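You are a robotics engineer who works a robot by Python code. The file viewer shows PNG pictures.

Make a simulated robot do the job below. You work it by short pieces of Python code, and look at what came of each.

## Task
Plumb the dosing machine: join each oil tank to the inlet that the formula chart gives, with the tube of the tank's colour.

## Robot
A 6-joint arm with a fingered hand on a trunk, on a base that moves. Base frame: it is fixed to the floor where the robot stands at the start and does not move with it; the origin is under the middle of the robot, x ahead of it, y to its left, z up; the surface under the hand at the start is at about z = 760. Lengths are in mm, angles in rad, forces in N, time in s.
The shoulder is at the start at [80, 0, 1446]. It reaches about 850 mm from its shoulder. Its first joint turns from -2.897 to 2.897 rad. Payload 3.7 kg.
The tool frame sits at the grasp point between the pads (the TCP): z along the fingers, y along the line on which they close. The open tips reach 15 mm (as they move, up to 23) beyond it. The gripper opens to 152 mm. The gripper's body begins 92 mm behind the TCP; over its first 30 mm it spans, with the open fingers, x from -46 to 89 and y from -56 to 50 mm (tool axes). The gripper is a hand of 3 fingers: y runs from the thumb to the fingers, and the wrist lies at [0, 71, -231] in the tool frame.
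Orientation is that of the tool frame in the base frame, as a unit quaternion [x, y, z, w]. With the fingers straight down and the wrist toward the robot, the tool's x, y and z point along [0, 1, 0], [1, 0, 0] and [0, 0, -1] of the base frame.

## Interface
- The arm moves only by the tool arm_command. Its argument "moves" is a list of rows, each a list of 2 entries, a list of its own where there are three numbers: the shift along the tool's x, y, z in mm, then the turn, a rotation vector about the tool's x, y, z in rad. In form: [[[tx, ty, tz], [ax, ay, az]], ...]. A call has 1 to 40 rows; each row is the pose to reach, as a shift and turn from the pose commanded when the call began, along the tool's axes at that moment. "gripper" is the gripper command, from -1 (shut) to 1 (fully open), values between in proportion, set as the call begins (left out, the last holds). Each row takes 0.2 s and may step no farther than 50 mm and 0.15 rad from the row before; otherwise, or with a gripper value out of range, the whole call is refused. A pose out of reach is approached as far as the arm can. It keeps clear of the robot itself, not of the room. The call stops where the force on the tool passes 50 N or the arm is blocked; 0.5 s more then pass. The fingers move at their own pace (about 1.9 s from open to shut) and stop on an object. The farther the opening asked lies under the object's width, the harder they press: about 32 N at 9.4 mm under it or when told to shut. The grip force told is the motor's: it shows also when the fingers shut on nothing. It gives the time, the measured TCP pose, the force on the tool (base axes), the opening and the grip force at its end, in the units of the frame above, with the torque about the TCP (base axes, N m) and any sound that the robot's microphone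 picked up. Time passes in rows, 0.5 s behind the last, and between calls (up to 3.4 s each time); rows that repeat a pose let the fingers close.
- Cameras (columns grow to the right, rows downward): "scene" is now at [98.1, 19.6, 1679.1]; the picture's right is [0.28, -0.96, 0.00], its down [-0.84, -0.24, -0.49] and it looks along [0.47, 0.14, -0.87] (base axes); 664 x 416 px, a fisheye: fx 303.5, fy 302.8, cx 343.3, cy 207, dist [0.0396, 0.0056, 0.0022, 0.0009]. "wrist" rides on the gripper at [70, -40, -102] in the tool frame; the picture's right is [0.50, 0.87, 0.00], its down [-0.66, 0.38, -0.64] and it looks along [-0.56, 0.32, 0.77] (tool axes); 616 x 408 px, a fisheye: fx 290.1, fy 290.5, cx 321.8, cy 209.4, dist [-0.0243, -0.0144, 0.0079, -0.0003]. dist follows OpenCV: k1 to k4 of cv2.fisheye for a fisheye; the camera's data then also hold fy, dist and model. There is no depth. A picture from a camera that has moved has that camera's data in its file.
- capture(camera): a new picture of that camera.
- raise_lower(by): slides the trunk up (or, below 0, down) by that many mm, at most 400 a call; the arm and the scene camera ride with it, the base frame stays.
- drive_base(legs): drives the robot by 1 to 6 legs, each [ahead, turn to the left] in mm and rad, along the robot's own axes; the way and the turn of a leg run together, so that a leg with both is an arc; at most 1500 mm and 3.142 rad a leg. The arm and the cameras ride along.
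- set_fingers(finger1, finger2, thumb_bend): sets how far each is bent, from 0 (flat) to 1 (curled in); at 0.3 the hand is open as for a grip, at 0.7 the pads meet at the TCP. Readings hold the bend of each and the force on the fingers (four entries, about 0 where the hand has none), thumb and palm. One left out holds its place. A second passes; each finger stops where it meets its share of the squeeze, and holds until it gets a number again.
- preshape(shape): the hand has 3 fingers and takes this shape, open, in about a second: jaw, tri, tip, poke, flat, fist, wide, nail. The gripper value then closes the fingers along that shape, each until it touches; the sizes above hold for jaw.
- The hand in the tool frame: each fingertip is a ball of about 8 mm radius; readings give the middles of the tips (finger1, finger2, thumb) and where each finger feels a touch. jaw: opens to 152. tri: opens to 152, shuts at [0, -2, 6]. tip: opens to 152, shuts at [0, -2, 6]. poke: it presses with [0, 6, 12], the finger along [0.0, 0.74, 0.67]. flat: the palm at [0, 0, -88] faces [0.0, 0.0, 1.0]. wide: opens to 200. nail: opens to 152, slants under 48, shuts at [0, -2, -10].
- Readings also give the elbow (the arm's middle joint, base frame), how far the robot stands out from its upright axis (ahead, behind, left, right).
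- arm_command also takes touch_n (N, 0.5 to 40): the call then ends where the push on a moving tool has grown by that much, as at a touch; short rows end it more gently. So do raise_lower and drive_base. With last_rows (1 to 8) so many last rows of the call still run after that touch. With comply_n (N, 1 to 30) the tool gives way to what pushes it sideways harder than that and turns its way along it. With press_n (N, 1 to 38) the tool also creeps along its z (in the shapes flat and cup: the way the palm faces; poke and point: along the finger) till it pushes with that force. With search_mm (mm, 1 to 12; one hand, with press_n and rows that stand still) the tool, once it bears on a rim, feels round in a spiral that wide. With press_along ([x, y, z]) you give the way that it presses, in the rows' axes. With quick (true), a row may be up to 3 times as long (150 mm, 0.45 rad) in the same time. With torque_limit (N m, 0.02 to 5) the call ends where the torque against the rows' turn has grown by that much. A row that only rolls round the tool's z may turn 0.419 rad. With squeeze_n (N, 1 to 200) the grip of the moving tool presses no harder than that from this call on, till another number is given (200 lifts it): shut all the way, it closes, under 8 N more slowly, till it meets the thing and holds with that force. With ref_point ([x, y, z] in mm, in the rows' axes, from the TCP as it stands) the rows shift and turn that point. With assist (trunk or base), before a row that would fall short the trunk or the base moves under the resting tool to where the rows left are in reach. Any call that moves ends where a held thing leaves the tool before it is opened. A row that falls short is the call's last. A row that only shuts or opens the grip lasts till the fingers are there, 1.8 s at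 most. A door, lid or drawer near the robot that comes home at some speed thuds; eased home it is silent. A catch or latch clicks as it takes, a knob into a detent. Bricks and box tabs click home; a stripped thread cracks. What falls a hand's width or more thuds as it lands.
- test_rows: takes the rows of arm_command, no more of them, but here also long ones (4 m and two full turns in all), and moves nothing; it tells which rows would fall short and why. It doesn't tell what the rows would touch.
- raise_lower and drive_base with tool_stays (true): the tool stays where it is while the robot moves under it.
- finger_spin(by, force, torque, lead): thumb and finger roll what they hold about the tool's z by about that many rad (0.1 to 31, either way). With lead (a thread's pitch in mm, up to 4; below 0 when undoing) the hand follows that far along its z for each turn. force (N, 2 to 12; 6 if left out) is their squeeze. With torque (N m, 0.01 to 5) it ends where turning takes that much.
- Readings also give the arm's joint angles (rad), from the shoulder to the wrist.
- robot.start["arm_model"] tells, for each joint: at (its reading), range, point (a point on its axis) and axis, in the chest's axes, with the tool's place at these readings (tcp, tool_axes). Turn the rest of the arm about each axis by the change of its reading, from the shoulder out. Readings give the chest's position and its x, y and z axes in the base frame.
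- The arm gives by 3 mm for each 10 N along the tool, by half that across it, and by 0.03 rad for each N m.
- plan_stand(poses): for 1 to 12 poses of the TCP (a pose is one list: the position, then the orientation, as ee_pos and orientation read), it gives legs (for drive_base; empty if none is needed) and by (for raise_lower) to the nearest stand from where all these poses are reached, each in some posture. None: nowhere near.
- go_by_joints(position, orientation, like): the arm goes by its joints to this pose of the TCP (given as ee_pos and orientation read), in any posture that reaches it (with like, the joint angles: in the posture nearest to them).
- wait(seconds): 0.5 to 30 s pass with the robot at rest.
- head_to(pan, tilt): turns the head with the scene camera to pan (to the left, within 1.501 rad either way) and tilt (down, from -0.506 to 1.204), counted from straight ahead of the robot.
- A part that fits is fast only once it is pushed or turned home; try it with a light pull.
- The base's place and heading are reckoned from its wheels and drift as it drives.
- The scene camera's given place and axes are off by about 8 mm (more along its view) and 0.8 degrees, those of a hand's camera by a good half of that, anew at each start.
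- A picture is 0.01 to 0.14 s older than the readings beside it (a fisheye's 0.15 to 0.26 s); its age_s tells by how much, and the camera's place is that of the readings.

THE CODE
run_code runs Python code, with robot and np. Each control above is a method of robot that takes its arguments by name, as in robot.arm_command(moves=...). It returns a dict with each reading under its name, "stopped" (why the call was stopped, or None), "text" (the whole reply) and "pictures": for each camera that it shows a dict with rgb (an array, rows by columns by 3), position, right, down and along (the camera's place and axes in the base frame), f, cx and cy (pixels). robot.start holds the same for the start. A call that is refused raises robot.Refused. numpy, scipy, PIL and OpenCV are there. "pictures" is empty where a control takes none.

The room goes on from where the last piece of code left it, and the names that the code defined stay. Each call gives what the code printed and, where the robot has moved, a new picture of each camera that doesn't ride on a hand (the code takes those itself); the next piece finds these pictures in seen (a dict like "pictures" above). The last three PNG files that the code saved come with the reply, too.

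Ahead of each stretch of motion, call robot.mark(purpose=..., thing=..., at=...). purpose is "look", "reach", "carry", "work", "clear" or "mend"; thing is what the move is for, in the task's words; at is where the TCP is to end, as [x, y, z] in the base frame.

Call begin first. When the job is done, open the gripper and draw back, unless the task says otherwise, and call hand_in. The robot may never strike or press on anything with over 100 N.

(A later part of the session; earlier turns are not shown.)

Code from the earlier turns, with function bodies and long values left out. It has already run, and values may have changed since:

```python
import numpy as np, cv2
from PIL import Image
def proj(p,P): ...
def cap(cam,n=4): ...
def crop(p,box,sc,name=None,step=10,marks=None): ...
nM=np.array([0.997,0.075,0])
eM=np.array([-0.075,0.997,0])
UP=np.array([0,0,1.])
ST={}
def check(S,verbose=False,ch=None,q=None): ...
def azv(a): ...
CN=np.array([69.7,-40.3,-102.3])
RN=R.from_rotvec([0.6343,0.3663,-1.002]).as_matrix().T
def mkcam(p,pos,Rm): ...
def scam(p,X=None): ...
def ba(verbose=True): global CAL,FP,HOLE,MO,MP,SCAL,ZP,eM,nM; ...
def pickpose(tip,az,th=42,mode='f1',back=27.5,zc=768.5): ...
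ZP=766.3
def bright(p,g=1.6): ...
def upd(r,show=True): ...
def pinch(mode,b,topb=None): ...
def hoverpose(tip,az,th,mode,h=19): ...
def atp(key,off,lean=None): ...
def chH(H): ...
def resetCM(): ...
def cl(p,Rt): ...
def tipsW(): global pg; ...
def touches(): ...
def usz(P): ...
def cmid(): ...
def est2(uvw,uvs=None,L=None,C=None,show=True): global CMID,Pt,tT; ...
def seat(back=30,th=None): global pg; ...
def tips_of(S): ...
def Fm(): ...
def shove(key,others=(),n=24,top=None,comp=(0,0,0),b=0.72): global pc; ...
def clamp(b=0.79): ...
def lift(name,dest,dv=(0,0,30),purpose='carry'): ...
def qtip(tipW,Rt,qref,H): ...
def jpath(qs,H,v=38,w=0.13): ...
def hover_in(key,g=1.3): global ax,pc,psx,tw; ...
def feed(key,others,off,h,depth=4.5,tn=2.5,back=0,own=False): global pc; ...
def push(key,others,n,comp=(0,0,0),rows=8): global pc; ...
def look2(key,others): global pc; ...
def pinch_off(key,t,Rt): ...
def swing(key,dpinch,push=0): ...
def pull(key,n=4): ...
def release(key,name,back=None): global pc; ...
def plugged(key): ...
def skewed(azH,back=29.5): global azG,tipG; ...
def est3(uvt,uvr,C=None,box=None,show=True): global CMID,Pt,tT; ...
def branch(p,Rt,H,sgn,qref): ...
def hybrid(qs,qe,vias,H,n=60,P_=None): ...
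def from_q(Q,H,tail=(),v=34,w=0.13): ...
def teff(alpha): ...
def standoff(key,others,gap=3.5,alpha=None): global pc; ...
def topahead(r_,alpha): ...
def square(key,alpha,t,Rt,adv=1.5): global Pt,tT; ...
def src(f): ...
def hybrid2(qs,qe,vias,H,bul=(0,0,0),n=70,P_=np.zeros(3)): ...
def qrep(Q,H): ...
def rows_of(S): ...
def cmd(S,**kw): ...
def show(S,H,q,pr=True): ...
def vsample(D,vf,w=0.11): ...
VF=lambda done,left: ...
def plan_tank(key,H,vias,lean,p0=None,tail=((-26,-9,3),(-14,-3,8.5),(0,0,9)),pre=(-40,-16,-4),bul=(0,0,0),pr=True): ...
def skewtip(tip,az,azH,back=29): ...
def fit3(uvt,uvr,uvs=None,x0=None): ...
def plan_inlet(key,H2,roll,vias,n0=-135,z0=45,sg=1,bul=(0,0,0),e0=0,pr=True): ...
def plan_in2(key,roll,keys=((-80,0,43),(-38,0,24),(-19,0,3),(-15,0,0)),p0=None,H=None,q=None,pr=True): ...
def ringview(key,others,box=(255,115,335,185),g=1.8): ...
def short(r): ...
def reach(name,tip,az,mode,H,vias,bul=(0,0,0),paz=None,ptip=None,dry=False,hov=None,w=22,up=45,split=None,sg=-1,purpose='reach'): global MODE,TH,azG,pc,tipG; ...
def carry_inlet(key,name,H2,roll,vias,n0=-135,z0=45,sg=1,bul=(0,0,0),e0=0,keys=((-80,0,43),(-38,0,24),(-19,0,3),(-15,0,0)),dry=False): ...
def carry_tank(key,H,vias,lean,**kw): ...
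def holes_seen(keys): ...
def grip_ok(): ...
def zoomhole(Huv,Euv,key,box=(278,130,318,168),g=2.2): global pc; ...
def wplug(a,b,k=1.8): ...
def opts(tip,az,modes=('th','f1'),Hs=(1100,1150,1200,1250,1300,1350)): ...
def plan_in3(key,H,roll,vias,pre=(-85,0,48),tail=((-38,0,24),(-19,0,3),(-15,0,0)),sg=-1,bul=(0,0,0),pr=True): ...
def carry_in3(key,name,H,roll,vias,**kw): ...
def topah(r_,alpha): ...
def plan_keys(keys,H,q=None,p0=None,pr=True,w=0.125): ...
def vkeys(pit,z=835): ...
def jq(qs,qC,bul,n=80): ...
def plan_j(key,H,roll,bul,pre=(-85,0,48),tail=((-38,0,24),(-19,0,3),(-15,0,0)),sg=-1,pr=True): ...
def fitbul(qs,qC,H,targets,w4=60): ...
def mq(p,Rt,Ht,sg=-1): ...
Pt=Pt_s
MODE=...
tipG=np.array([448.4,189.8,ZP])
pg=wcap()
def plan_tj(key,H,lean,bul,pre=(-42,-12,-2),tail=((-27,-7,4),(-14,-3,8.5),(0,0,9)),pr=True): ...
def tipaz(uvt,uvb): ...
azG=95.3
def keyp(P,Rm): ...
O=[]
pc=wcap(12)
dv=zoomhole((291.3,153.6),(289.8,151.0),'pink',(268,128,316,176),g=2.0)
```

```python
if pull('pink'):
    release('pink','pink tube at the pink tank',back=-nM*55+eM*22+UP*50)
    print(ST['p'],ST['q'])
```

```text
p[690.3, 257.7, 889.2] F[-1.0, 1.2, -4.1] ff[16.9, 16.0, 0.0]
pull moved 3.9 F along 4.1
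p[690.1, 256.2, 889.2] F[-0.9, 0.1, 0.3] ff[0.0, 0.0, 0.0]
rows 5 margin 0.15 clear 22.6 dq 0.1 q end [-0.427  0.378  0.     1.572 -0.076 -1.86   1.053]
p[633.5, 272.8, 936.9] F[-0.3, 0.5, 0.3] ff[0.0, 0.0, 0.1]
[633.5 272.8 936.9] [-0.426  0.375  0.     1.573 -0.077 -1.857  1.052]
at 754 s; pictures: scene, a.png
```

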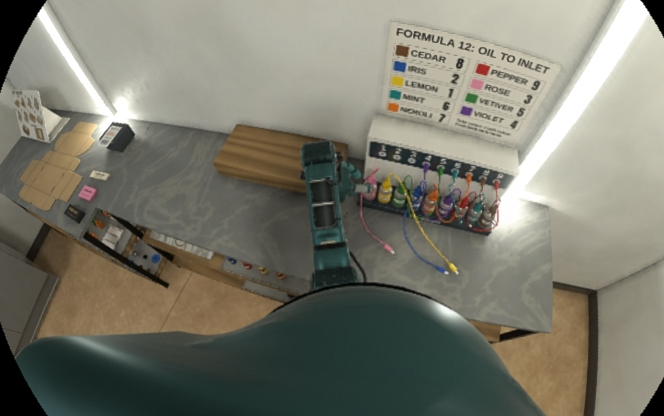

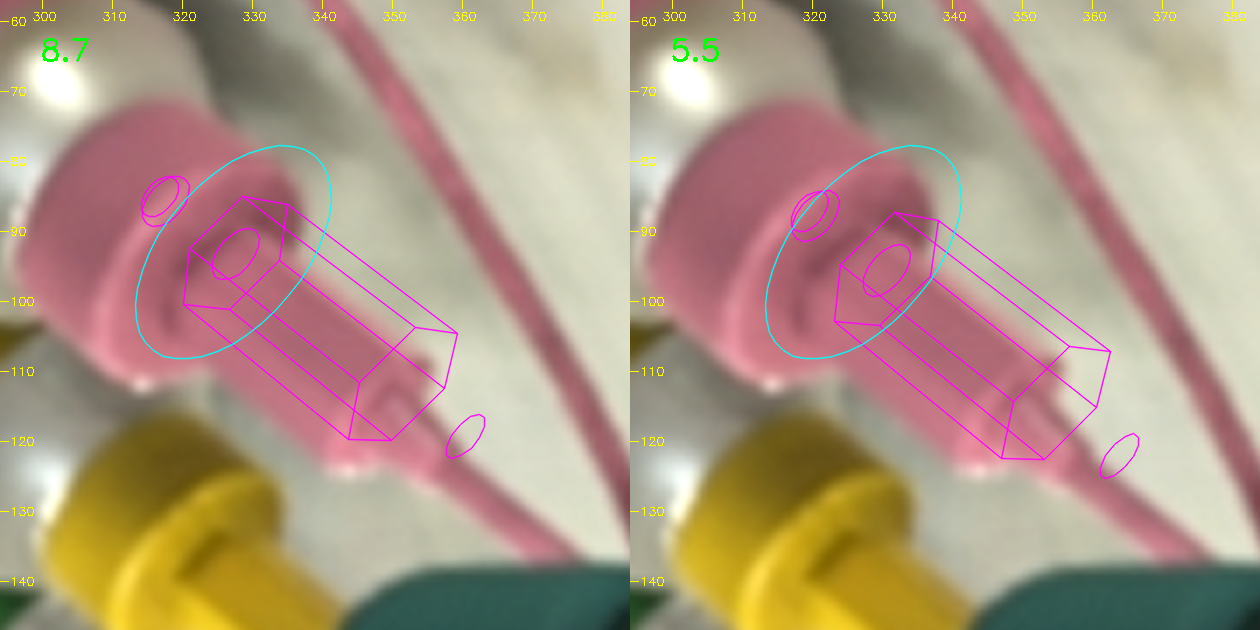

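```python
psx=cap('scene',8); c=scam(psx)
Image.fromarray(crop(psx,(345,160,475,290),8,None,10)).save('a.png')
Image.fromarray(cv2.resize(bright(pc,1.2)['rgb'],None,fx=1.6,fy=1.6,interpolation=cv2.INTER_CUBIC)).save('b.png')
```

```text
at 754 s; pictures: a.png, b.png
```

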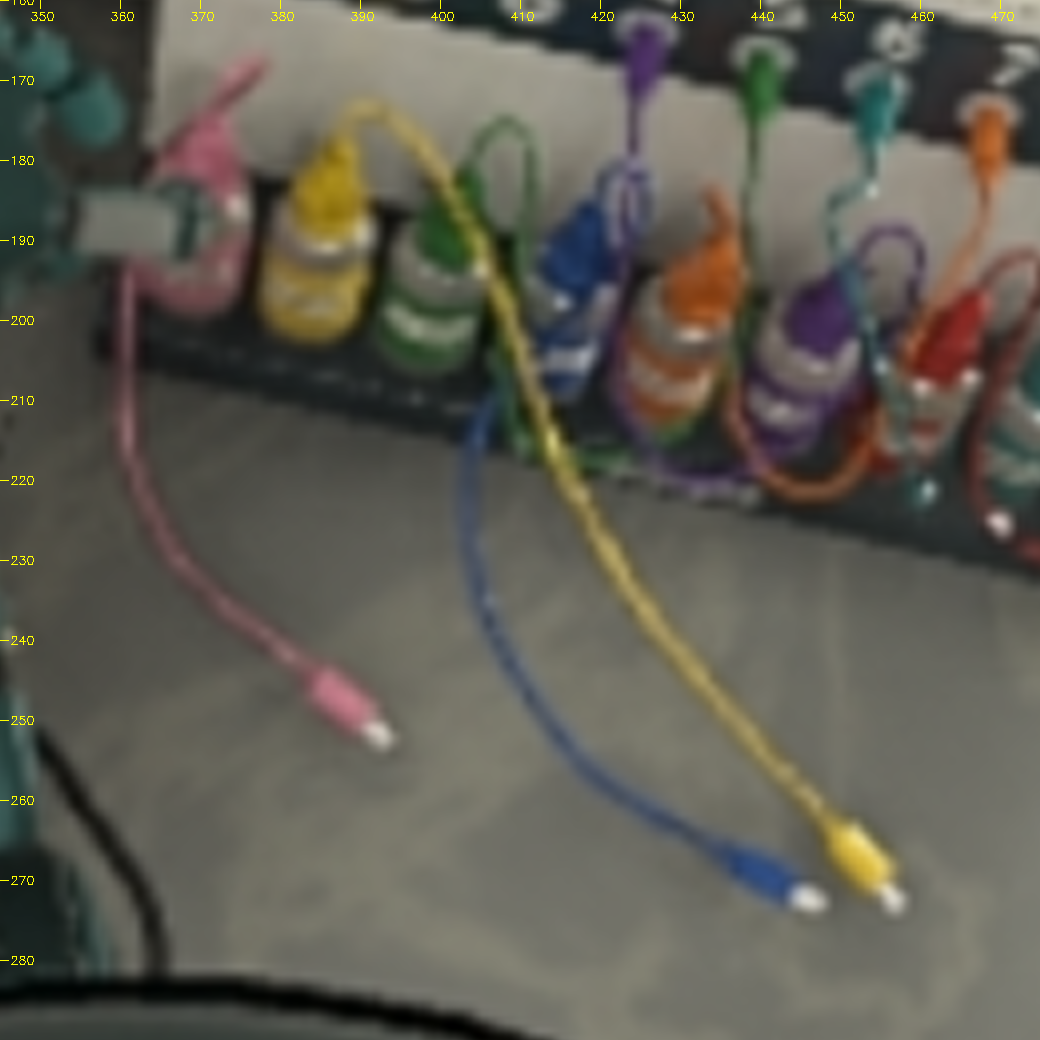

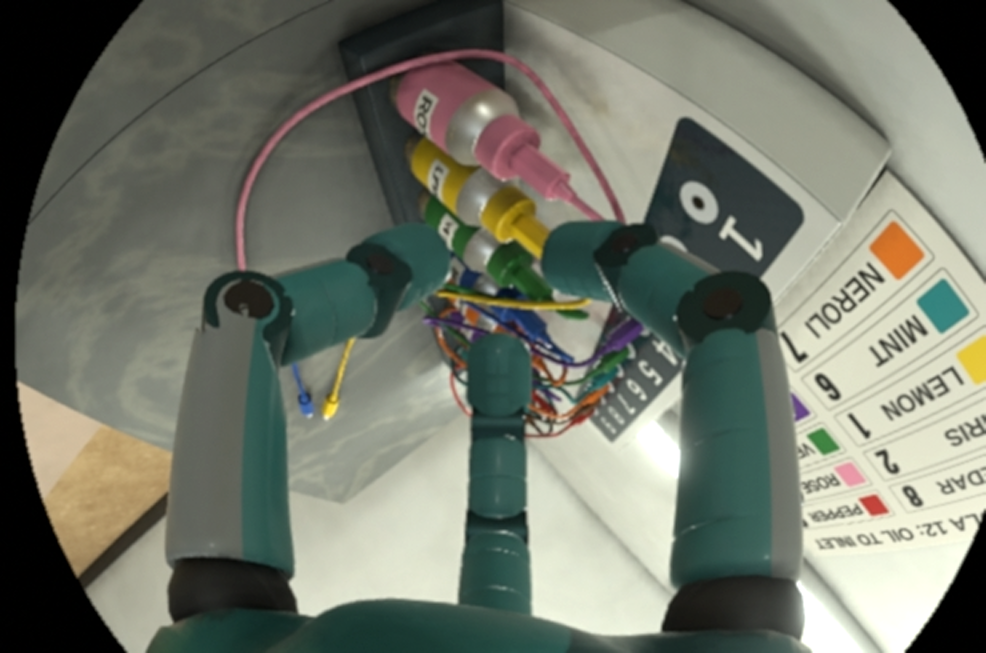

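```python
tipP,azP=tipaz((392.3,251.9),(382.8,243.6)); print(tipP,azP)
for az_ in (azP+8,azP,azP-8): opts(tipP,az_,Hs=(1100,1150,1200,1250,1300,1350,1390))
print([ (k,HOLE[k].round(1)) for k in (1,2,3,4)])
```

```text
[547.255 125.869 766.454] -114.94757814873985
th -107 {'wood': (-8.2, 43), 'table': (7.5, 0), 'tanks': (44.0, 41)} [(1100, -0.32, 0.93, -8), (1150, -0.35, 0.65, -8)] [-0.416  0.771  0.     0.651 -1.545 -2.354 -1.447]
f1 -107 {'table': (7.5, 10), 'tanks': (30.5, 39), 'caps': (31.6, 39)} [(1100, 0.09, 1.68, 30), (1150, 0.2, 1.58, 30), (1200, 0.07, 1.45, 30), (1250, -0.06, 1.27, 30), (1300, -0.08, 1.04, 30), (1350, 0.13, 0.68, 30)] [-0.416  0.517  0.     0.682 -0.847 -1.23  -2.872]
th -115 {'wood': (-23.9, 43), 'table': (7.5, 0), 'tanks': (21.5, 41)} [(1100, -0.43, 0.66, -24)] [-0.366  0.859  0.     0.663 -1.649 -2.44  -1.6  ]
f1 -115 {'table': (7.5, 10), 'tanks': (23.7, 39), 'caps': (23.9, 39)} [(1100, 0.06, 1.56, 24), (1150, 0.09, 1.45, 24), (1200, -0.04, 1.31, 24), (1250, -0.11, 1.13, 24), (1300, 0.06, 0.86, 24)] [-0.383  0.534  0.     0.857 -0.801 -1.436 -2.945]
th -123 {'wood': (-17.0, 43), 'tanks': (-3.4, 42), 'caps': (4.1, 42)} [] 
f1 -123 {'table': (7.5, 10), 'tanks': (16.6, 36), 'caps': (16.8, 40)} [(1100, 0.03, 1.43, 17), (1150, -0.02, 1.32, 17), (1200, -0.12, 1.17, 17), (1250, 0.02, 0.96, 17), (1300, 0.21, 0.6, 17)] [-0.346  0.667  0.     0.604 -0.799 -1.424 -2.788]
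[(1, array([761.4, 242.3, 935. ])), (2, array([765.1, 198.3, 935. ])), (3, array([768.9, 154.4, 935. ])), (4, array([772.6, 110.4, 935. ]))]
at 754 s; pictures: none, as the robot has not moved
```

```python
azH=-111; tp=skewtip(tipP,azP,azH)
ph,Rh=hoverpose(tp,azH,55,'f1'); pk=pickpose(tp,azH,55,'f1',30,769.8)[0]; print(ph-pk,cl(ph,Rh),cl(pk,Rh))
for hov in ([0,0,22],[-8,10,22],[4,12,20]):
    print(hov,[min(v[0] for k,v in cl(pk+hov+[0,0,z],Rh).items() if k!='table') for z in (0,30,60,100,150,200)],[mq(pk+hov,Rh,h) for h in (1120,1140,1160)])
print([mq(pk,Rh,h) for h in (1120,1140,1160)])
c0=mkcam(pc,pk+Rh@CN,Rh@RN)
for hov in (ph-pk,[0,0,22],[-8,10,22],[4,12,20]):
    c0=mkcam(pc,pk+hov+Rh@CN,Rh@RN); print(np.round(hov),proj(c0,tipP).round(),proj(c0,tipP-azv(azP)*33).round())
```

```text
[19.043  7.737 19.   ] {'p_yellow': (10.7, 39), 'caps': (15.4, 39), 'tanks': (17.7, 36)} {'table': (7.5, 10), 'tanks': (25.3, 39), 'caps': (25.7, 39)}
[0, 0, 22] [30.5, 32.8, 47.9, 64.3, 81.5, 113.3] [(1120, 0.07, 1.62, 29), (1140, 0.12, 1.58, 29), (1160, 0.16, 1.54, 29)]
[-8, 10, 22] [37.5, 39.5, 53.2, 70.8, 87.6, 117.9] [(1120, 0.05, 1.63, 29), (1140, 0.09, 1.59, 29), (1160, 0.14, 1.55, 29)]
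[4, 12, 20] [25.4, 27.3, 42.7, 59.8, 75.9, 108.4] [(1120, 0.08, 1.57, 25), (1140, 0.12, 1.53, 25), (1160, 0.14, 1.49, 25)]
[(1120, 0.12, 1.58, 7), (1140, 0.16, 1.53, 7), (1160, 0.12, 1.49, 7)]
[19.  8. 19.] [331. 166.] [302. 202.]
[ 0  0 22] [304. 163.] [269. 202.]
[-8 10 22] [300. 142.] [264. 179.]
[ 4 12 20] [316. 149.] [284. 184.]
at 754 s; pictures: none, as the robot has not moved
```

```python
hov=np.array([9,7,20.]); print(cl(pk+hov,Rh))
reach('pink tube, free plug',tp,azH,'f1',1145,[(585,215,1010)],hov=hov,paz=azP,ptip=tipP,dry=True)
```

```text
{'p_yellow': (20.8, 39), 'caps': (23.9, 39), 'table': (27.5, 10)}
turn,margin,clear (np.float64(2.17), np.float64(0.14), np.float64(62.0)) pick {'table': (7.5, 10), 'tanks': (25.3, 39), 'caps': (25.7, 39)} drop 244
0 [630. 270. 943.] [-0.443  0.371  0.     1.586 -0.104 -1.857  1.114] 0.15 66
1 [623. 265. 952.] [-0.472  0.369  0.     1.604 -0.156 -1.858  1.237] 0.15 73
2 [617. 259. 961.] [-0.497  0.371  0.     1.611 -0.207 -1.858  1.355] 0.15 82
3 [611. 253. 969.] [-0.516  0.378  0.     1.61  -0.256 -1.858  1.47 ] 0.15 91
4 [606. 248. 976.] [-0.531  0.389  0.     1.602 -0.304 -1.859  1.582] 0.15 99
5 [601. 241. 983.] [-0.54   0.403  0.     1.589 -0.351 -1.859  1.69 ] 0.15 102
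6 [596. 235. 990.] [-0.545  0.418  0.     1.571 -0.396 -1.859  1.795] 0.15 105
7 [592. 229. 997.] [-0.546  0.436  0.     1.55  -0.44  -1.86   1.898] 0.15 108
8 [ 589.  223. 1003.] [-0.543  0.454  0.     1.527 -0.482 -1.86   1.998] 0.15 111
9 [ 586.  217. 1009.] [-0.537  0.473  0.     1.503 -0.524 -1.86   2.095] 0.15 109
10 [ 583.  210. 1014.] [-0.527  0.491  0.     1.479 -0.565 -1.861  2.191] 0.15 105
11 [ 580.  204. 1019.] [-0.515  0.508  0.     1.46  -0.605 -1.861  2.283] 0.15 104
12 [ 578.  197. 1024.] [-0.501  0.522  0.     1.447 -0.644 -1.861  2.374] 0.15 107
13 [ 576.  190. 1029.] [-0.484  0.533  0.     1.441 -0.681 -1.861  2.461] 0.15 113
14 [ 574.  183. 1033.] [-0.467  0.541  0.     1.443 -0.717 -1.862  2.545] 0.15 121
15 [ 572.  177. 1037.] [-0.448  0.547  0.     1.453 -0.752 -1.862  2.627] 0.15 127
16 [ 571.  170. 1041.] [-0.429  0.549  0.     1.471 -0.786 -1.862  2.706] 0.14 133
17 [ 569.  163. 1044.] [-0.41   0.548  0.     1.494 -0.819 -1.862  2.783] 0.14 138
18 [ 569.  160. 1046.] [-0.401  0.547  0.     1.508 -0.835 -1.863  2.82 ] 0.14 139
rows 19 margin 0.14 clear 65.5 dq 0.12 q end [-0.401  0.547  0.     1.508 -0.835 -1.863  2.82 ]
at 754 s; pictures: none, as the robot has not moved
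```

```python
reach('pink tube, free plug',tp,azH,'f1',1145,[(585,215,1010)],hov=hov,paz=azP,ptip=tipP); print(ST['p'],ST['q'],ST['ch'])
```

```text
turn,margin,clear (np.float64(2.17), np.float64(0.14), np.float64(62.0)) pick {'table': (7.5, 10), 'tanks': (25.3, 39), 'caps': (25.7, 39)} drop 244
rows 19 margin 0.14 clear 65.5 dq 0.12 q end [-0.401  0.547  0.     1.508 -0.835 -1.863  2.82 ]
p[570.4, 161.7, 1050.4] F[0.4, -0.3, 0.6] ff[0.0, 0.0, 0.1]
p[568.8, 160.9, 806.9] F[0.0, 0.7, 0.2] ff[0.0, 0.0, 0.1]
plug [544.  122.6 766.5] az -115.7 moved [-3.3 -3.3]
[568.8 160.9 806.9] [-0.403  0.555  0.     1.508 -0.84  -1.871  2.815] [  85.3  128.3 1145. ]
at 762 s; pictures: scene, a.png
```

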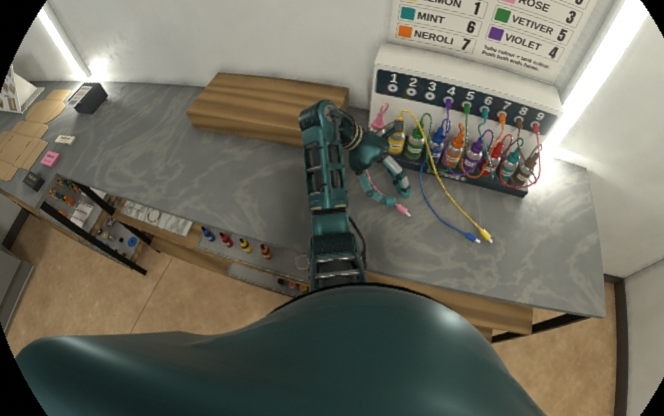

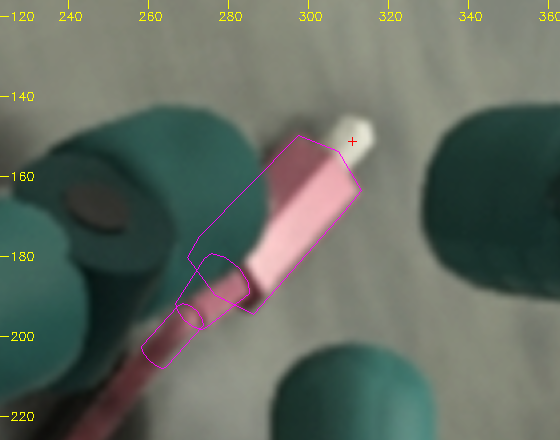

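```python
skewed(-112); print(mq(*pickpose(tipG,azG,55,'f1',28.5,770),ST['ch'][2]))
W=seat(back=29.3); print(ST['q'])
Image.fromarray(crop(bright(pg,1.4),(240,110,380,240),5)).save('a.png')
```

```text
{'table': (7.7, 10), 'tanks': (28.4, 39), 'caps': (29.1, 39)}
(np.float64(1145.0), 0.16, 1.53, 8)
p[555.7, 149.2, 783.0] F[-0.2, -0.4, 0.1] ff[0.0, 0.0, 0.1]
down err [-0.4  1.5  1.1]
no touch
tipsW [[539.4, 156.1, 771.2], [571.5, 143.5, 771.6]] dist 34.5
in plug frame [[29.4, -18.6, 4.8], [29.8, 15.8, 5.1]]
[-0.387  0.489  0.     1.532 -0.829 -1.845  2.848]
at 765 s; pictures: scene, a.png
```

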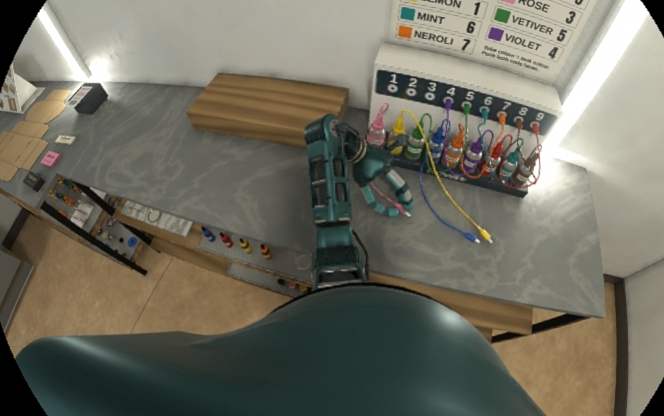

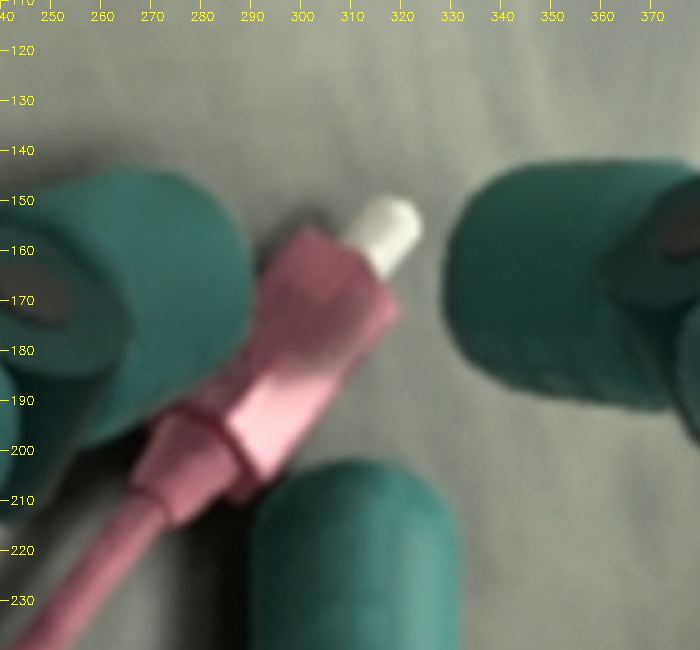

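```python
print(ST['r']['text'])
Image.fromarray(crop(bright(pg,1.5),(200,110,420,270),5)).save('a.png')
```

```text
clock: 765.3
ee_pos: [555.7, 149.2, 783.0]
orientation: [0.669, -0.582, 0.15, 0.437]
wrist_force: [-0.2, -0.4, 0.1]
torque: [-0.02, -0.02, -0.02]
width: 21.0
gripper_force: 0.1
shape: jaw
bend: [0.65, 0.64, 0.65]
finger forces: [0.0, 0.0, 0.1, 0.0, 0.1, 0.0]
fingertips: [[15.8, 8.9, 6.4], [-17.5, 10.6, 6.1], [-0.2, -19.2, 5.5]]
joint angles: [-0.387, 0.489, 0.0, 1.532, -0.829, -1.845, 2.848]
elbow: [337.9, 218.9, 860.9]
joints allow a turn about the tool's z of: [0.175, -0.524]
a touch in row 11; it went on from row 14
trunk travel left (down, up): [-506.0, 334.0]
robot x, y, heading: [84.9, 129.8, 0.071]
stands out: [590.0, 268.0, 304.0, 304.0]
chest position: [85.5, 128.4, 1144.9]
chest axes: [[0.9977, 0.0672, -0.0001], [-0.0672, 0.9977, -0.0001], [0.0001, 0.0001, 1.0]]
head pan, tilt: [0.281, 1.061]
at 765 s; pictures: a.png
```

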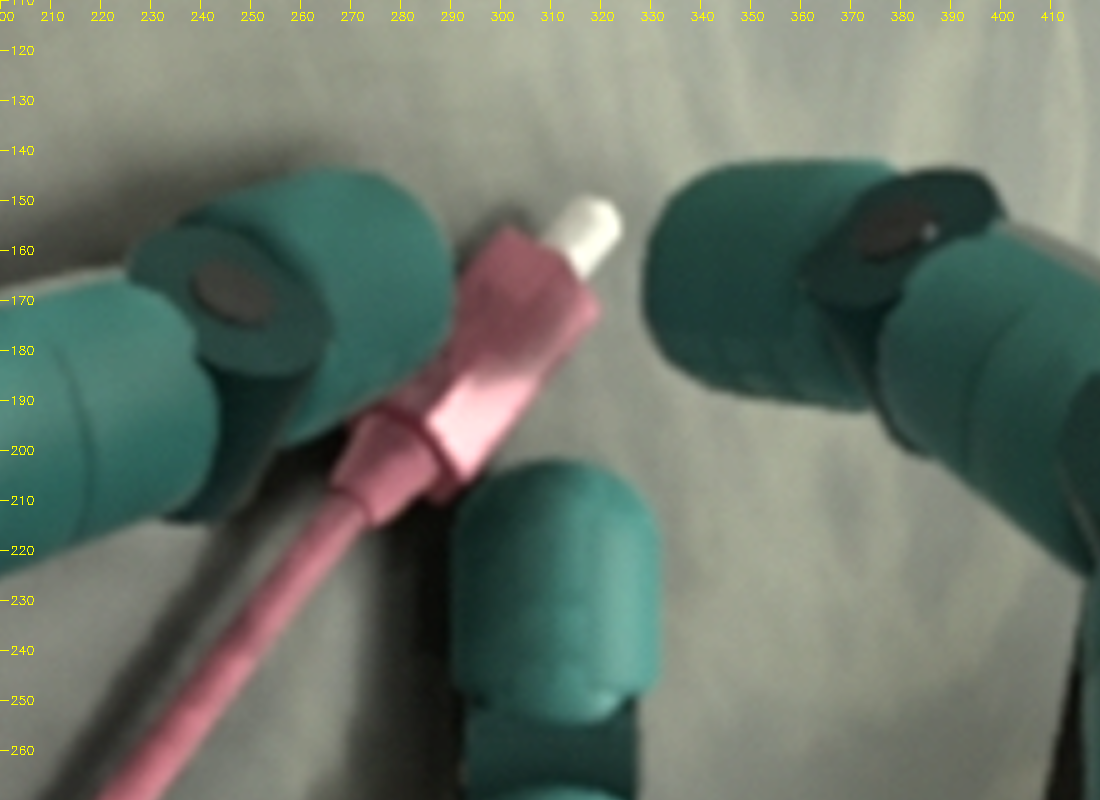

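```python
upd(robot.raise_lower(by=-1.5)); touches(); W=tipsW(); resetCM()
t=azv(azG); print('in plug frame',[np.round([(tipG-w)@t,(w-tipG)@np.cross(UP,t),w[2]-ZP],1).tolist() for w in W],ST['r']['bend'])
```

```text
p[556.9, 147.6, 781.3] F[0.6, -0.8, 0.3] ff[0.1, 0.0, 1.5]
2 touch u,s,z [-4.8  2.4 10.8] | 12.1 world [ -4.6  -4.8 -10.1]
tipsW [[539.7, 155.7, 769.6], [571.8, 143.1, 770.0]] dist 34.5
in plug frame [[29.2, -18.2, 3.1], [29.6, 16.3, 3.5]] [0.65, 0.64, 0.65]
at 766 s; pictures: scene
```

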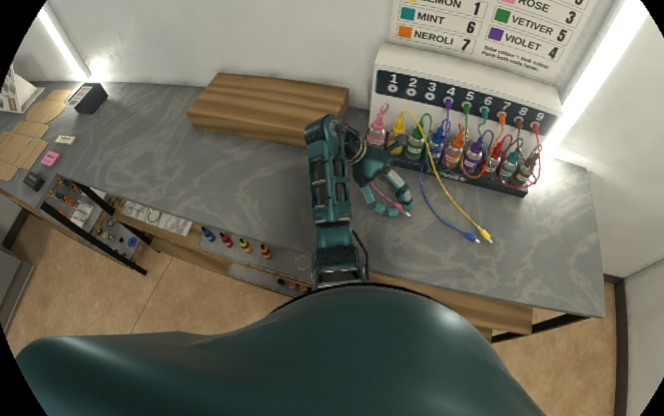

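```python
clamp(); print(usz(cmid()))
```

```text
p[556.7, 147.6, 780.8] F[0.7, 0.4, -0.3] ff[0.0, 16.5, 16.5]
1 touch u,s,z [ 1.2 -4.7  1.8] | 5.2 world [ 3.6 -3.8 -0.1]
2 touch u,s,z [-0.5  4.2 -0.1] | 4.2 world [-3.8  1.9 -0.3]
tipsW [[546.7, 153.3, 772.9], [566.6, 142.8, 771.2]] dist 22.5
[[19.7, 11.7, 6.0], [-11.3, 5.6, 3.6], [-0.2, -13.8, 6.4]] [0.62, 0.69, 0.68]
[-6.7 -0.9  5.8]
at 767 s; pictures: scene, a.png
```

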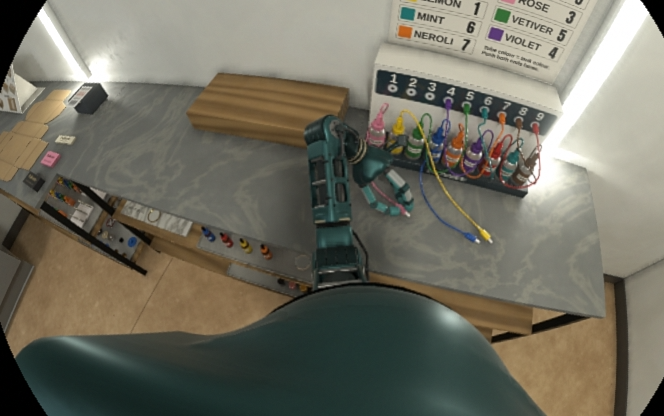

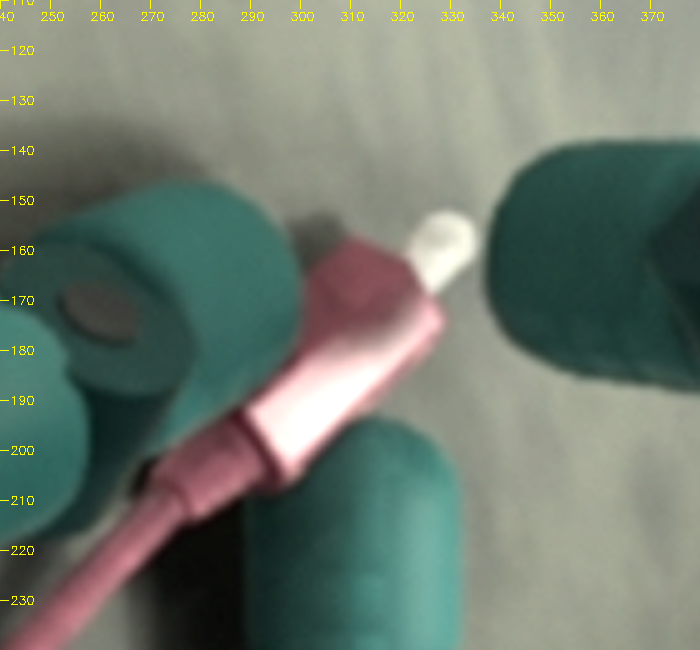

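```python
lift('pink tube to inlet 3',HOLE[3]-nM*30,(-4,-4,30)); print(ST['q'])
Image.fromarray(crop(bright(pc,1.4),(250,130,360,240),7)).save('b.png')
```

```text
p[552.0, 144.2, 810.4] F[-0.4, -0.1, -0.3] ff[0.1, 16.5, 16.4]
1 touch u,s,z [ 1.  -5.3  2.5] | 5.9 world [ 3.9 -4.4 -0.6]
2 touch u,s,z [-0.3  4.5 -0.5] | 4.6 world [-4.   2.2  0.1]
[[19.7, 11.7, 6.0], [-11.3, 5.6, 3.6], [-0.2, -13.8, 6.4]]
[-0.384  0.504  0.     1.618 -0.852 -1.909  2.77 ]
at 768 s; pictures: scene, a.png, b.png
```

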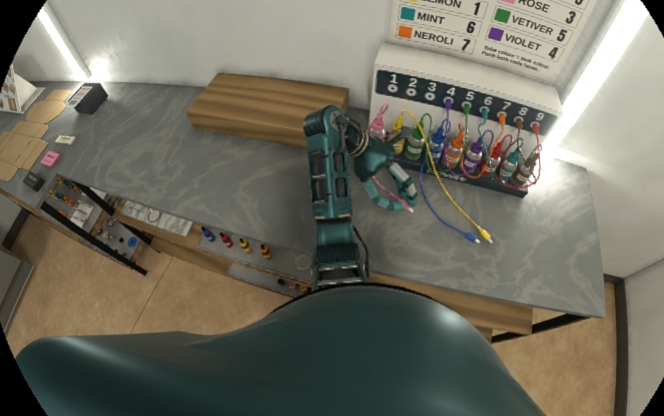

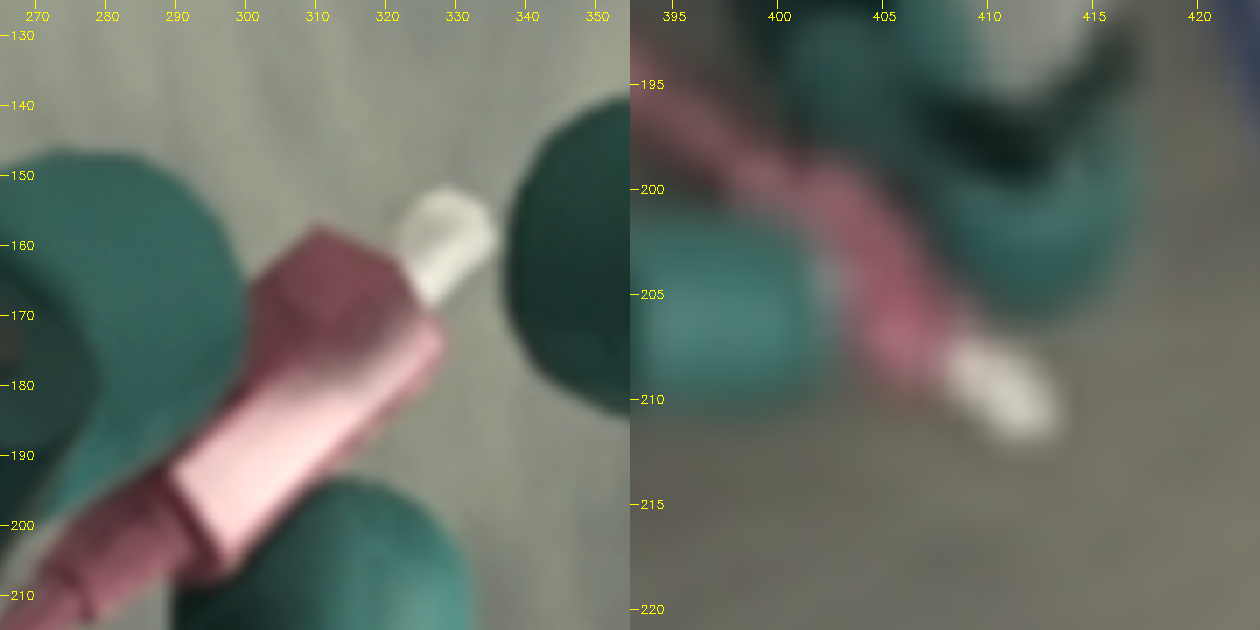

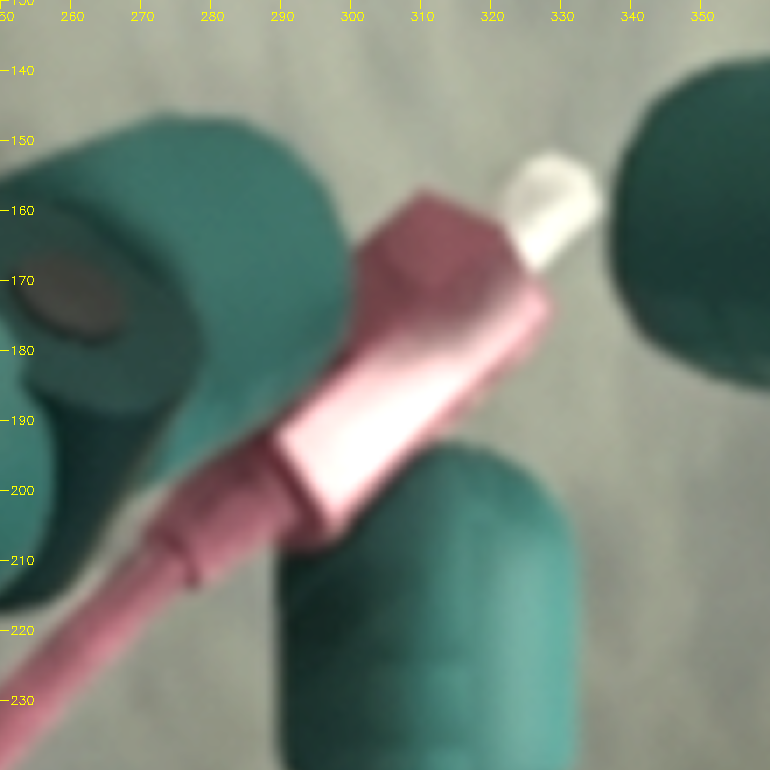

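```python
est2((328,159.3),(411.0,209.7),show=False)
est3((328,159.3),(274.3,209.5))
for H_ in (1300,1350,1390,1430):
  for roll in (0,10,20,30):
    p2,R2=atp(3,(9,0,0),roll); q2=branch(p2,R2,H_,-1,None); pC,RC=atp(3,(-85,0,48),roll)
    print(H_,roll,q2,mq(p2,R2,H_),mq(pC,RC,H_),cl(p2,R2) if H_==1390 else '')
```

```text
L plane 143.0 L tri 150.5 res [-0.3  1.3  0.3 -0. ] | tip [ 9.5  1.3 24.7] C [-6.7 -1.1  6. ] alpha 40.8 side 5.4 ahead 24.8
tip [ 8.6  2.9 27.7] C [-6.7 -1.1  6. ] alpha 36.4 side 9.3 ahead 26.9 L 151.8 res [ 0.1  0.   0.2  0.2 -0.6  0.6  0.8]
1300 0 [ 0.294  0.524  0.     1.472  0.89  -1.742  0.588] (1300, 0.27, 1.47, -4) (1300, 0.02, 1.97, 83) 
1300 10 [ 0.23   0.516  0.     1.552  0.712 -1.771  0.593] (1300, 0.24, 1.55, -3) (1300, -0.04, 2.04, 87) 
1300 20 [ 0.158  0.51   0.     1.608  0.526 -1.795  0.581] (1300, 0.21, 1.61, -1) (1300, -0.09, 2.09, 88) 
1300 30 [ 0.082  0.503  0.     1.641  0.333 -1.808  0.557] (1300, 0.2, 1.64, 2) (1300, -0.13, 2.12, 85) 
1350 0 [ 0.294  0.491  0.     1.336  0.874 -1.635  0.457] (1350, 0.37, 1.34, -4) (1350, 0.12, 1.87, 83) 
1350 10 [ 0.23   0.474  0.     1.429  0.697 -1.645  0.485] (1350, 0.36, 1.43, -3) (1350, 0.08, 1.95, 87) 
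1350 20 [ 0.158  0.461  0.     1.494  0.514 -1.653  0.499] (1350, 0.35, 1.49, -1) (1350, 0.06, 2.01, 88) 
1350 30 [ 0.082  0.451  0.     1.53   0.325 -1.654  0.503] (1350, 0.35, 1.53, 2) (1350, 0.04, 2.04, 85) 
1390 0 [ 0.294  0.485  0.     1.196  0.873 -1.54   0.344] (1390, 0.47, 1.2, -4) (1390, 0.2, 1.77, 83) {'p_4': (-3.9, 5), 'body': (1.7, 0), 'p_blue': (16.8, 6)}
1390 10 [ 0.23   0.457  0.     1.304  0.695 -1.537  0.394] (1390, 0.47, 1.3, -3) (1390, 0.19, 1.86, 87) {'p_4': (-3.3, 5), 'body': (1.7, 0), 'p_green': (18.0, 10)}
1390 20 [ 0.158  0.438  0.     1.378  0.512 -1.532  0.431] (1390, 0.47, 1.38, -1) (1390, 0.18, 1.92, 88) {'p_4': (-0.5, 5), 'body': (1.7, 0), 'p_green': (14.6, 10)}
1390 30 [ 0.082  0.425  0.     1.418  0.324 -1.524  0.46 ] (1390, 0.48, 1.42, 2) (1390, 0.18, 1.95, 85) {'body': (1.7, 0), 'p_4': (4.4, 5), 'p_green': (11.2, 10)}
1430 0 [ 0.294  0.501  0.     1.015  0.883 -1.435  0.217] (1430, 0.57, 1.01, -4) (1430, 0.29, 1.66, 83) 
1430 10 [ 0.23   0.46   0.     1.148  0.705 -1.419  0.295] (1430, 0.59, 1.15, -3) (1430, 0.3, 1.75, 87) 
1430 20 [ 0.158  0.433  0.     1.234  0.52  -1.403  0.358] (1430, 0.6, 1.23, -1) (1430, 0.3, 1.81, 88) 
1430 30 [ 0.082  0.417  0.     1.281  0.33  -1.385  0.412] (1430, 0.62, 1.28, 2) (1430, 0.32, 1.85, 85)
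at 768 s; pictures: a.png
```

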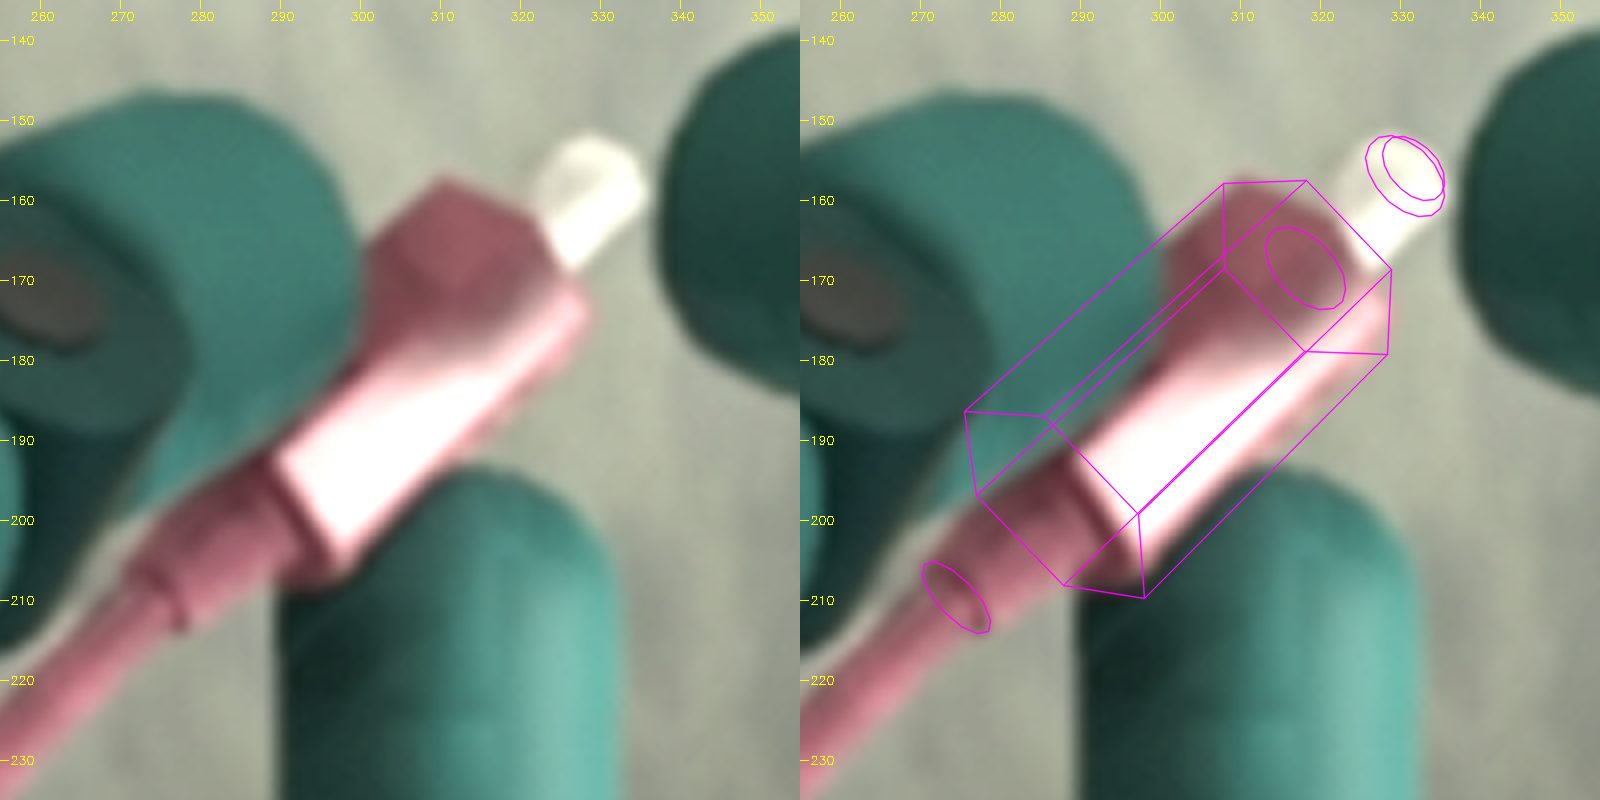

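```python
est2((328,159.3),L=151.0,show=False)
pC,RC=atp(3,(-85,0,48),30); print(pC+RC@Pt, ST['p']+ST['R']@Pt+[0,0,1380-ST['ch'][2]])
S=plan_in3(3,1380,30,[(600,115,1015)])
check(S,True,ch=chH(1380),q=ST['q'])
```

```text
L plane 143.0 | tip [ 8.8  2.5 27. ] C [-6.7 -1.1  6. ] alpha 36.4 side 7.8 ahead 26.4
[684.188 147.122 983.002] [ 539.413  119.963 1037.221]
(np.float64(2.27), np.float64(0.1), np.float64(84.0))
rows 28 margin 0.1 clear 7.6 dq 0.14 q end [ 0.07   0.35   0.     1.57   0.296 -1.577  0.506]
[ 541.  120. 1035.] -118 -2 | [ 544.  120. 1034.] -116 -3 | [ 547.  119. 1033.] -113 -4 | [ 551.  118. 1032.] -109 -5 | [ 556.  117. 1030.] -105 -5 | [ 562.  116. 1028.] -99 -5 | [ 569.  116. 1026.] -93 -5 | [ 576.  115. 1023.] -86 -4 | [ 584.  115. 1021.] -79 -3 | [ 591.  115. 1018.] -72 -2 | [ 599.  115. 1015.] -66 -2 | [ 606.  115. 1013.] -59 -1 | [ 614.  116. 1010.] -52 0 | [ 622.  117. 1007.] -45 0 | [ 630.  120. 1004.] -38 1 | [ 638.  122. 1001.] -31 1 | [647. 126. 998.] -24 1 | [656. 130. 994.] -17 1 | [664. 135. 991.] -10 1 | [673. 140. 987.] -3 1 | [682. 146. 984.] 3 0 | [703. 149. 976.] 5 0 | [721. 150. 966.] 5 0 | [733. 151. 957.] 5 0 | [741. 152. 949.] 5 0 | [746. 152. 942.] 5 0 | [750. 153. 938.] 5 0 | [754. 153. 935.] 5 0 | 
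{'p_green': (7.6, 10), 'p_4': (18.6, 5), 'p_yellow': (18.7, 11)}
0 [ 553.  145. 1043.] [-0.383  0.506  0.     1.608 -0.835 -1.908  2.738] 0.1 148
1 [ 555.  145. 1042.] [-0.382  0.507  0.     1.599 -0.815 -1.907  2.699] 0.1 144
2 [ 558.  144. 1040.] [-0.382  0.506  0.     1.594 -0.79  -1.905  2.653] 0.1 140
3 [ 560.  144. 1038.] [-0.381  0.502  0.     1.596 -0.759 -1.903  2.595] 0.1 137
4 [ 564.  144. 1037.] [-0.38   0.494  0.     1.609 -0.722 -1.901  2.524] 0.11 133
5 [ 568.  144. 1035.] [-0.379  0.479  0.     1.638 -0.675 -1.898  2.437] 0.11 130
6 [ 572.  143. 1032.] [-0.376  0.456  0.     1.682 -0.621 -1.895  2.334] 0.11 128
7 [ 576.  143. 1030.] [-0.371  0.43   0.     1.734 -0.565 -1.891  2.229] 0.12 127
8 [ 581.  143. 1028.] [-0.363  0.402  0.     1.787 -0.509 -1.888  2.122] 0.12 127
9 [ 585.  142. 1026.] [-0.351  0.372  0.     1.84  -0.451 -1.884  2.013] 0.12 128
10 [ 589.  141. 1023.] [-0.334  0.342  0.     1.89  -0.391 -1.881  1.901] 0.13 128
11 [ 594.  140. 1021.] [-0.313  0.313  0.     1.936 -0.331 -1.877  1.786] 0.13 128
12 [ 599.  139. 1018.] [-0.287  0.286  0.     1.977 -0.268 -1.873  1.669] 0.13 125
13 [ 605.  138. 1016.] [-0.256  0.261  0.     2.011 -0.204 -1.869  1.548] 0.14 122
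14 [ 611.  138. 1013.] [-0.22   0.239  0.     2.037 -0.138 -1.865  1.423] 0.14 119
15 [ 617.  139. 1010.] [-0.18   0.22   0.     2.056 -0.07  -1.861  1.295] 0.15 115
16 [ 624.  139. 1007.] [-0.134  0.206  0.     2.066  0.    -1.857  1.162] 0.15 110
17 [ 631.  141. 1003.] [-0.085  0.196  0.     2.065  0.072 -1.852  1.026] 0.15 105
18 [ 639.  142. 1000.] [-0.033  0.192  0.     2.054  0.146 -1.848  0.887] 0.16 99
19 [647. 144. 996.] [ 0.022  0.195  0.     2.029  0.221 -1.843  0.745] 0.16 92
20 [655. 147. 992.] [ 0.077  0.204  0.     1.991  0.298 -1.839  0.602] 0.17 85
21 [676. 149. 984.] [ 0.083  0.248  0.     1.89   0.308 -1.788  0.56 ] 0.22 65
22 [694. 151. 975.] [ 0.078  0.285  0.     1.796  0.303 -1.732  0.546] 0.28 47
23 [706. 152. 966.] [ 0.075  0.309  0.     1.723  0.3   -1.684  0.534] 0.32 33
24 [714. 152. 957.] [ 0.073  0.323  0.     1.668  0.298 -1.645  0.523] 0.36 23
25 [719. 153. 951.] [ 0.072  0.332  0.     1.627  0.297 -1.615  0.515] 0.39 15
26 [723. 153. 946.] [ 0.071  0.341  0.     1.595  0.297 -1.593  0.509] 0.41 10
27 [727. 153. 944.] [ 0.07   0.35   0.     1.57   0.296 -1.577  0.506] 0.43 8
rows 28 margin 0.1 clear 7.6 dq 0.14 q end [ 0.07   0.35   0.     1.57   0.296 -1.577  0.506]
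at 768 s; pictures: none, as the robot has not moved
```

```python
carry_in3(3,'pink tube',1380,30,[(600,115,1015)])
```

```text
(np.float64(2.27), np.float64(0.1), np.float64(84.0))
rows 28 margin 0.1 clear 7.6 dq 0.14 q end [ 0.07   0.35   0.     1.57   0.296 -1.577  0.506]
{'p_green': (7.6, 10), 'p_4': (18.6, 5), 'p_yellow': (18.7, 11)}
p[551.6, 145.2, 1044.2] F[-0.3, 0.1, -0.1] ff[0.0, 16.7, 16.4]
(np.float64(2.27), np.float64(0.09), np.float64(84.0))
rows 28 margin 0.09 clear 7.6 dq 0.14 q end [ 0.07   0.346  0.     1.584  0.296 -1.586  0.508]
{'p_green': (7.6, 10), 'p_4': (18.6, 5), 'p_yellow': (18.7, 11)}
p[727.6, 154.5, 945.4] F[-0.4, 0.1, 0.0] ff[0.1, 16.9, 16.7]
1 touch u,s,z [ 1.3 -4.4  1.6] | 4.9 world [ 1.   4.4 -1.9]
2 touch u,s,z [-0.8  5.2 -0.5] | 5.3 world [ 0.3 -4.9  1.8]
[ 0.072  0.353  0.     1.58   0.298 -1.592  0.506]
tip-hole n,e,z [-13.9   0.5   1.2] axis n,e,z [ 1.  0. -0.]
at 777 s; pictures: scene, a.png, b.png
```

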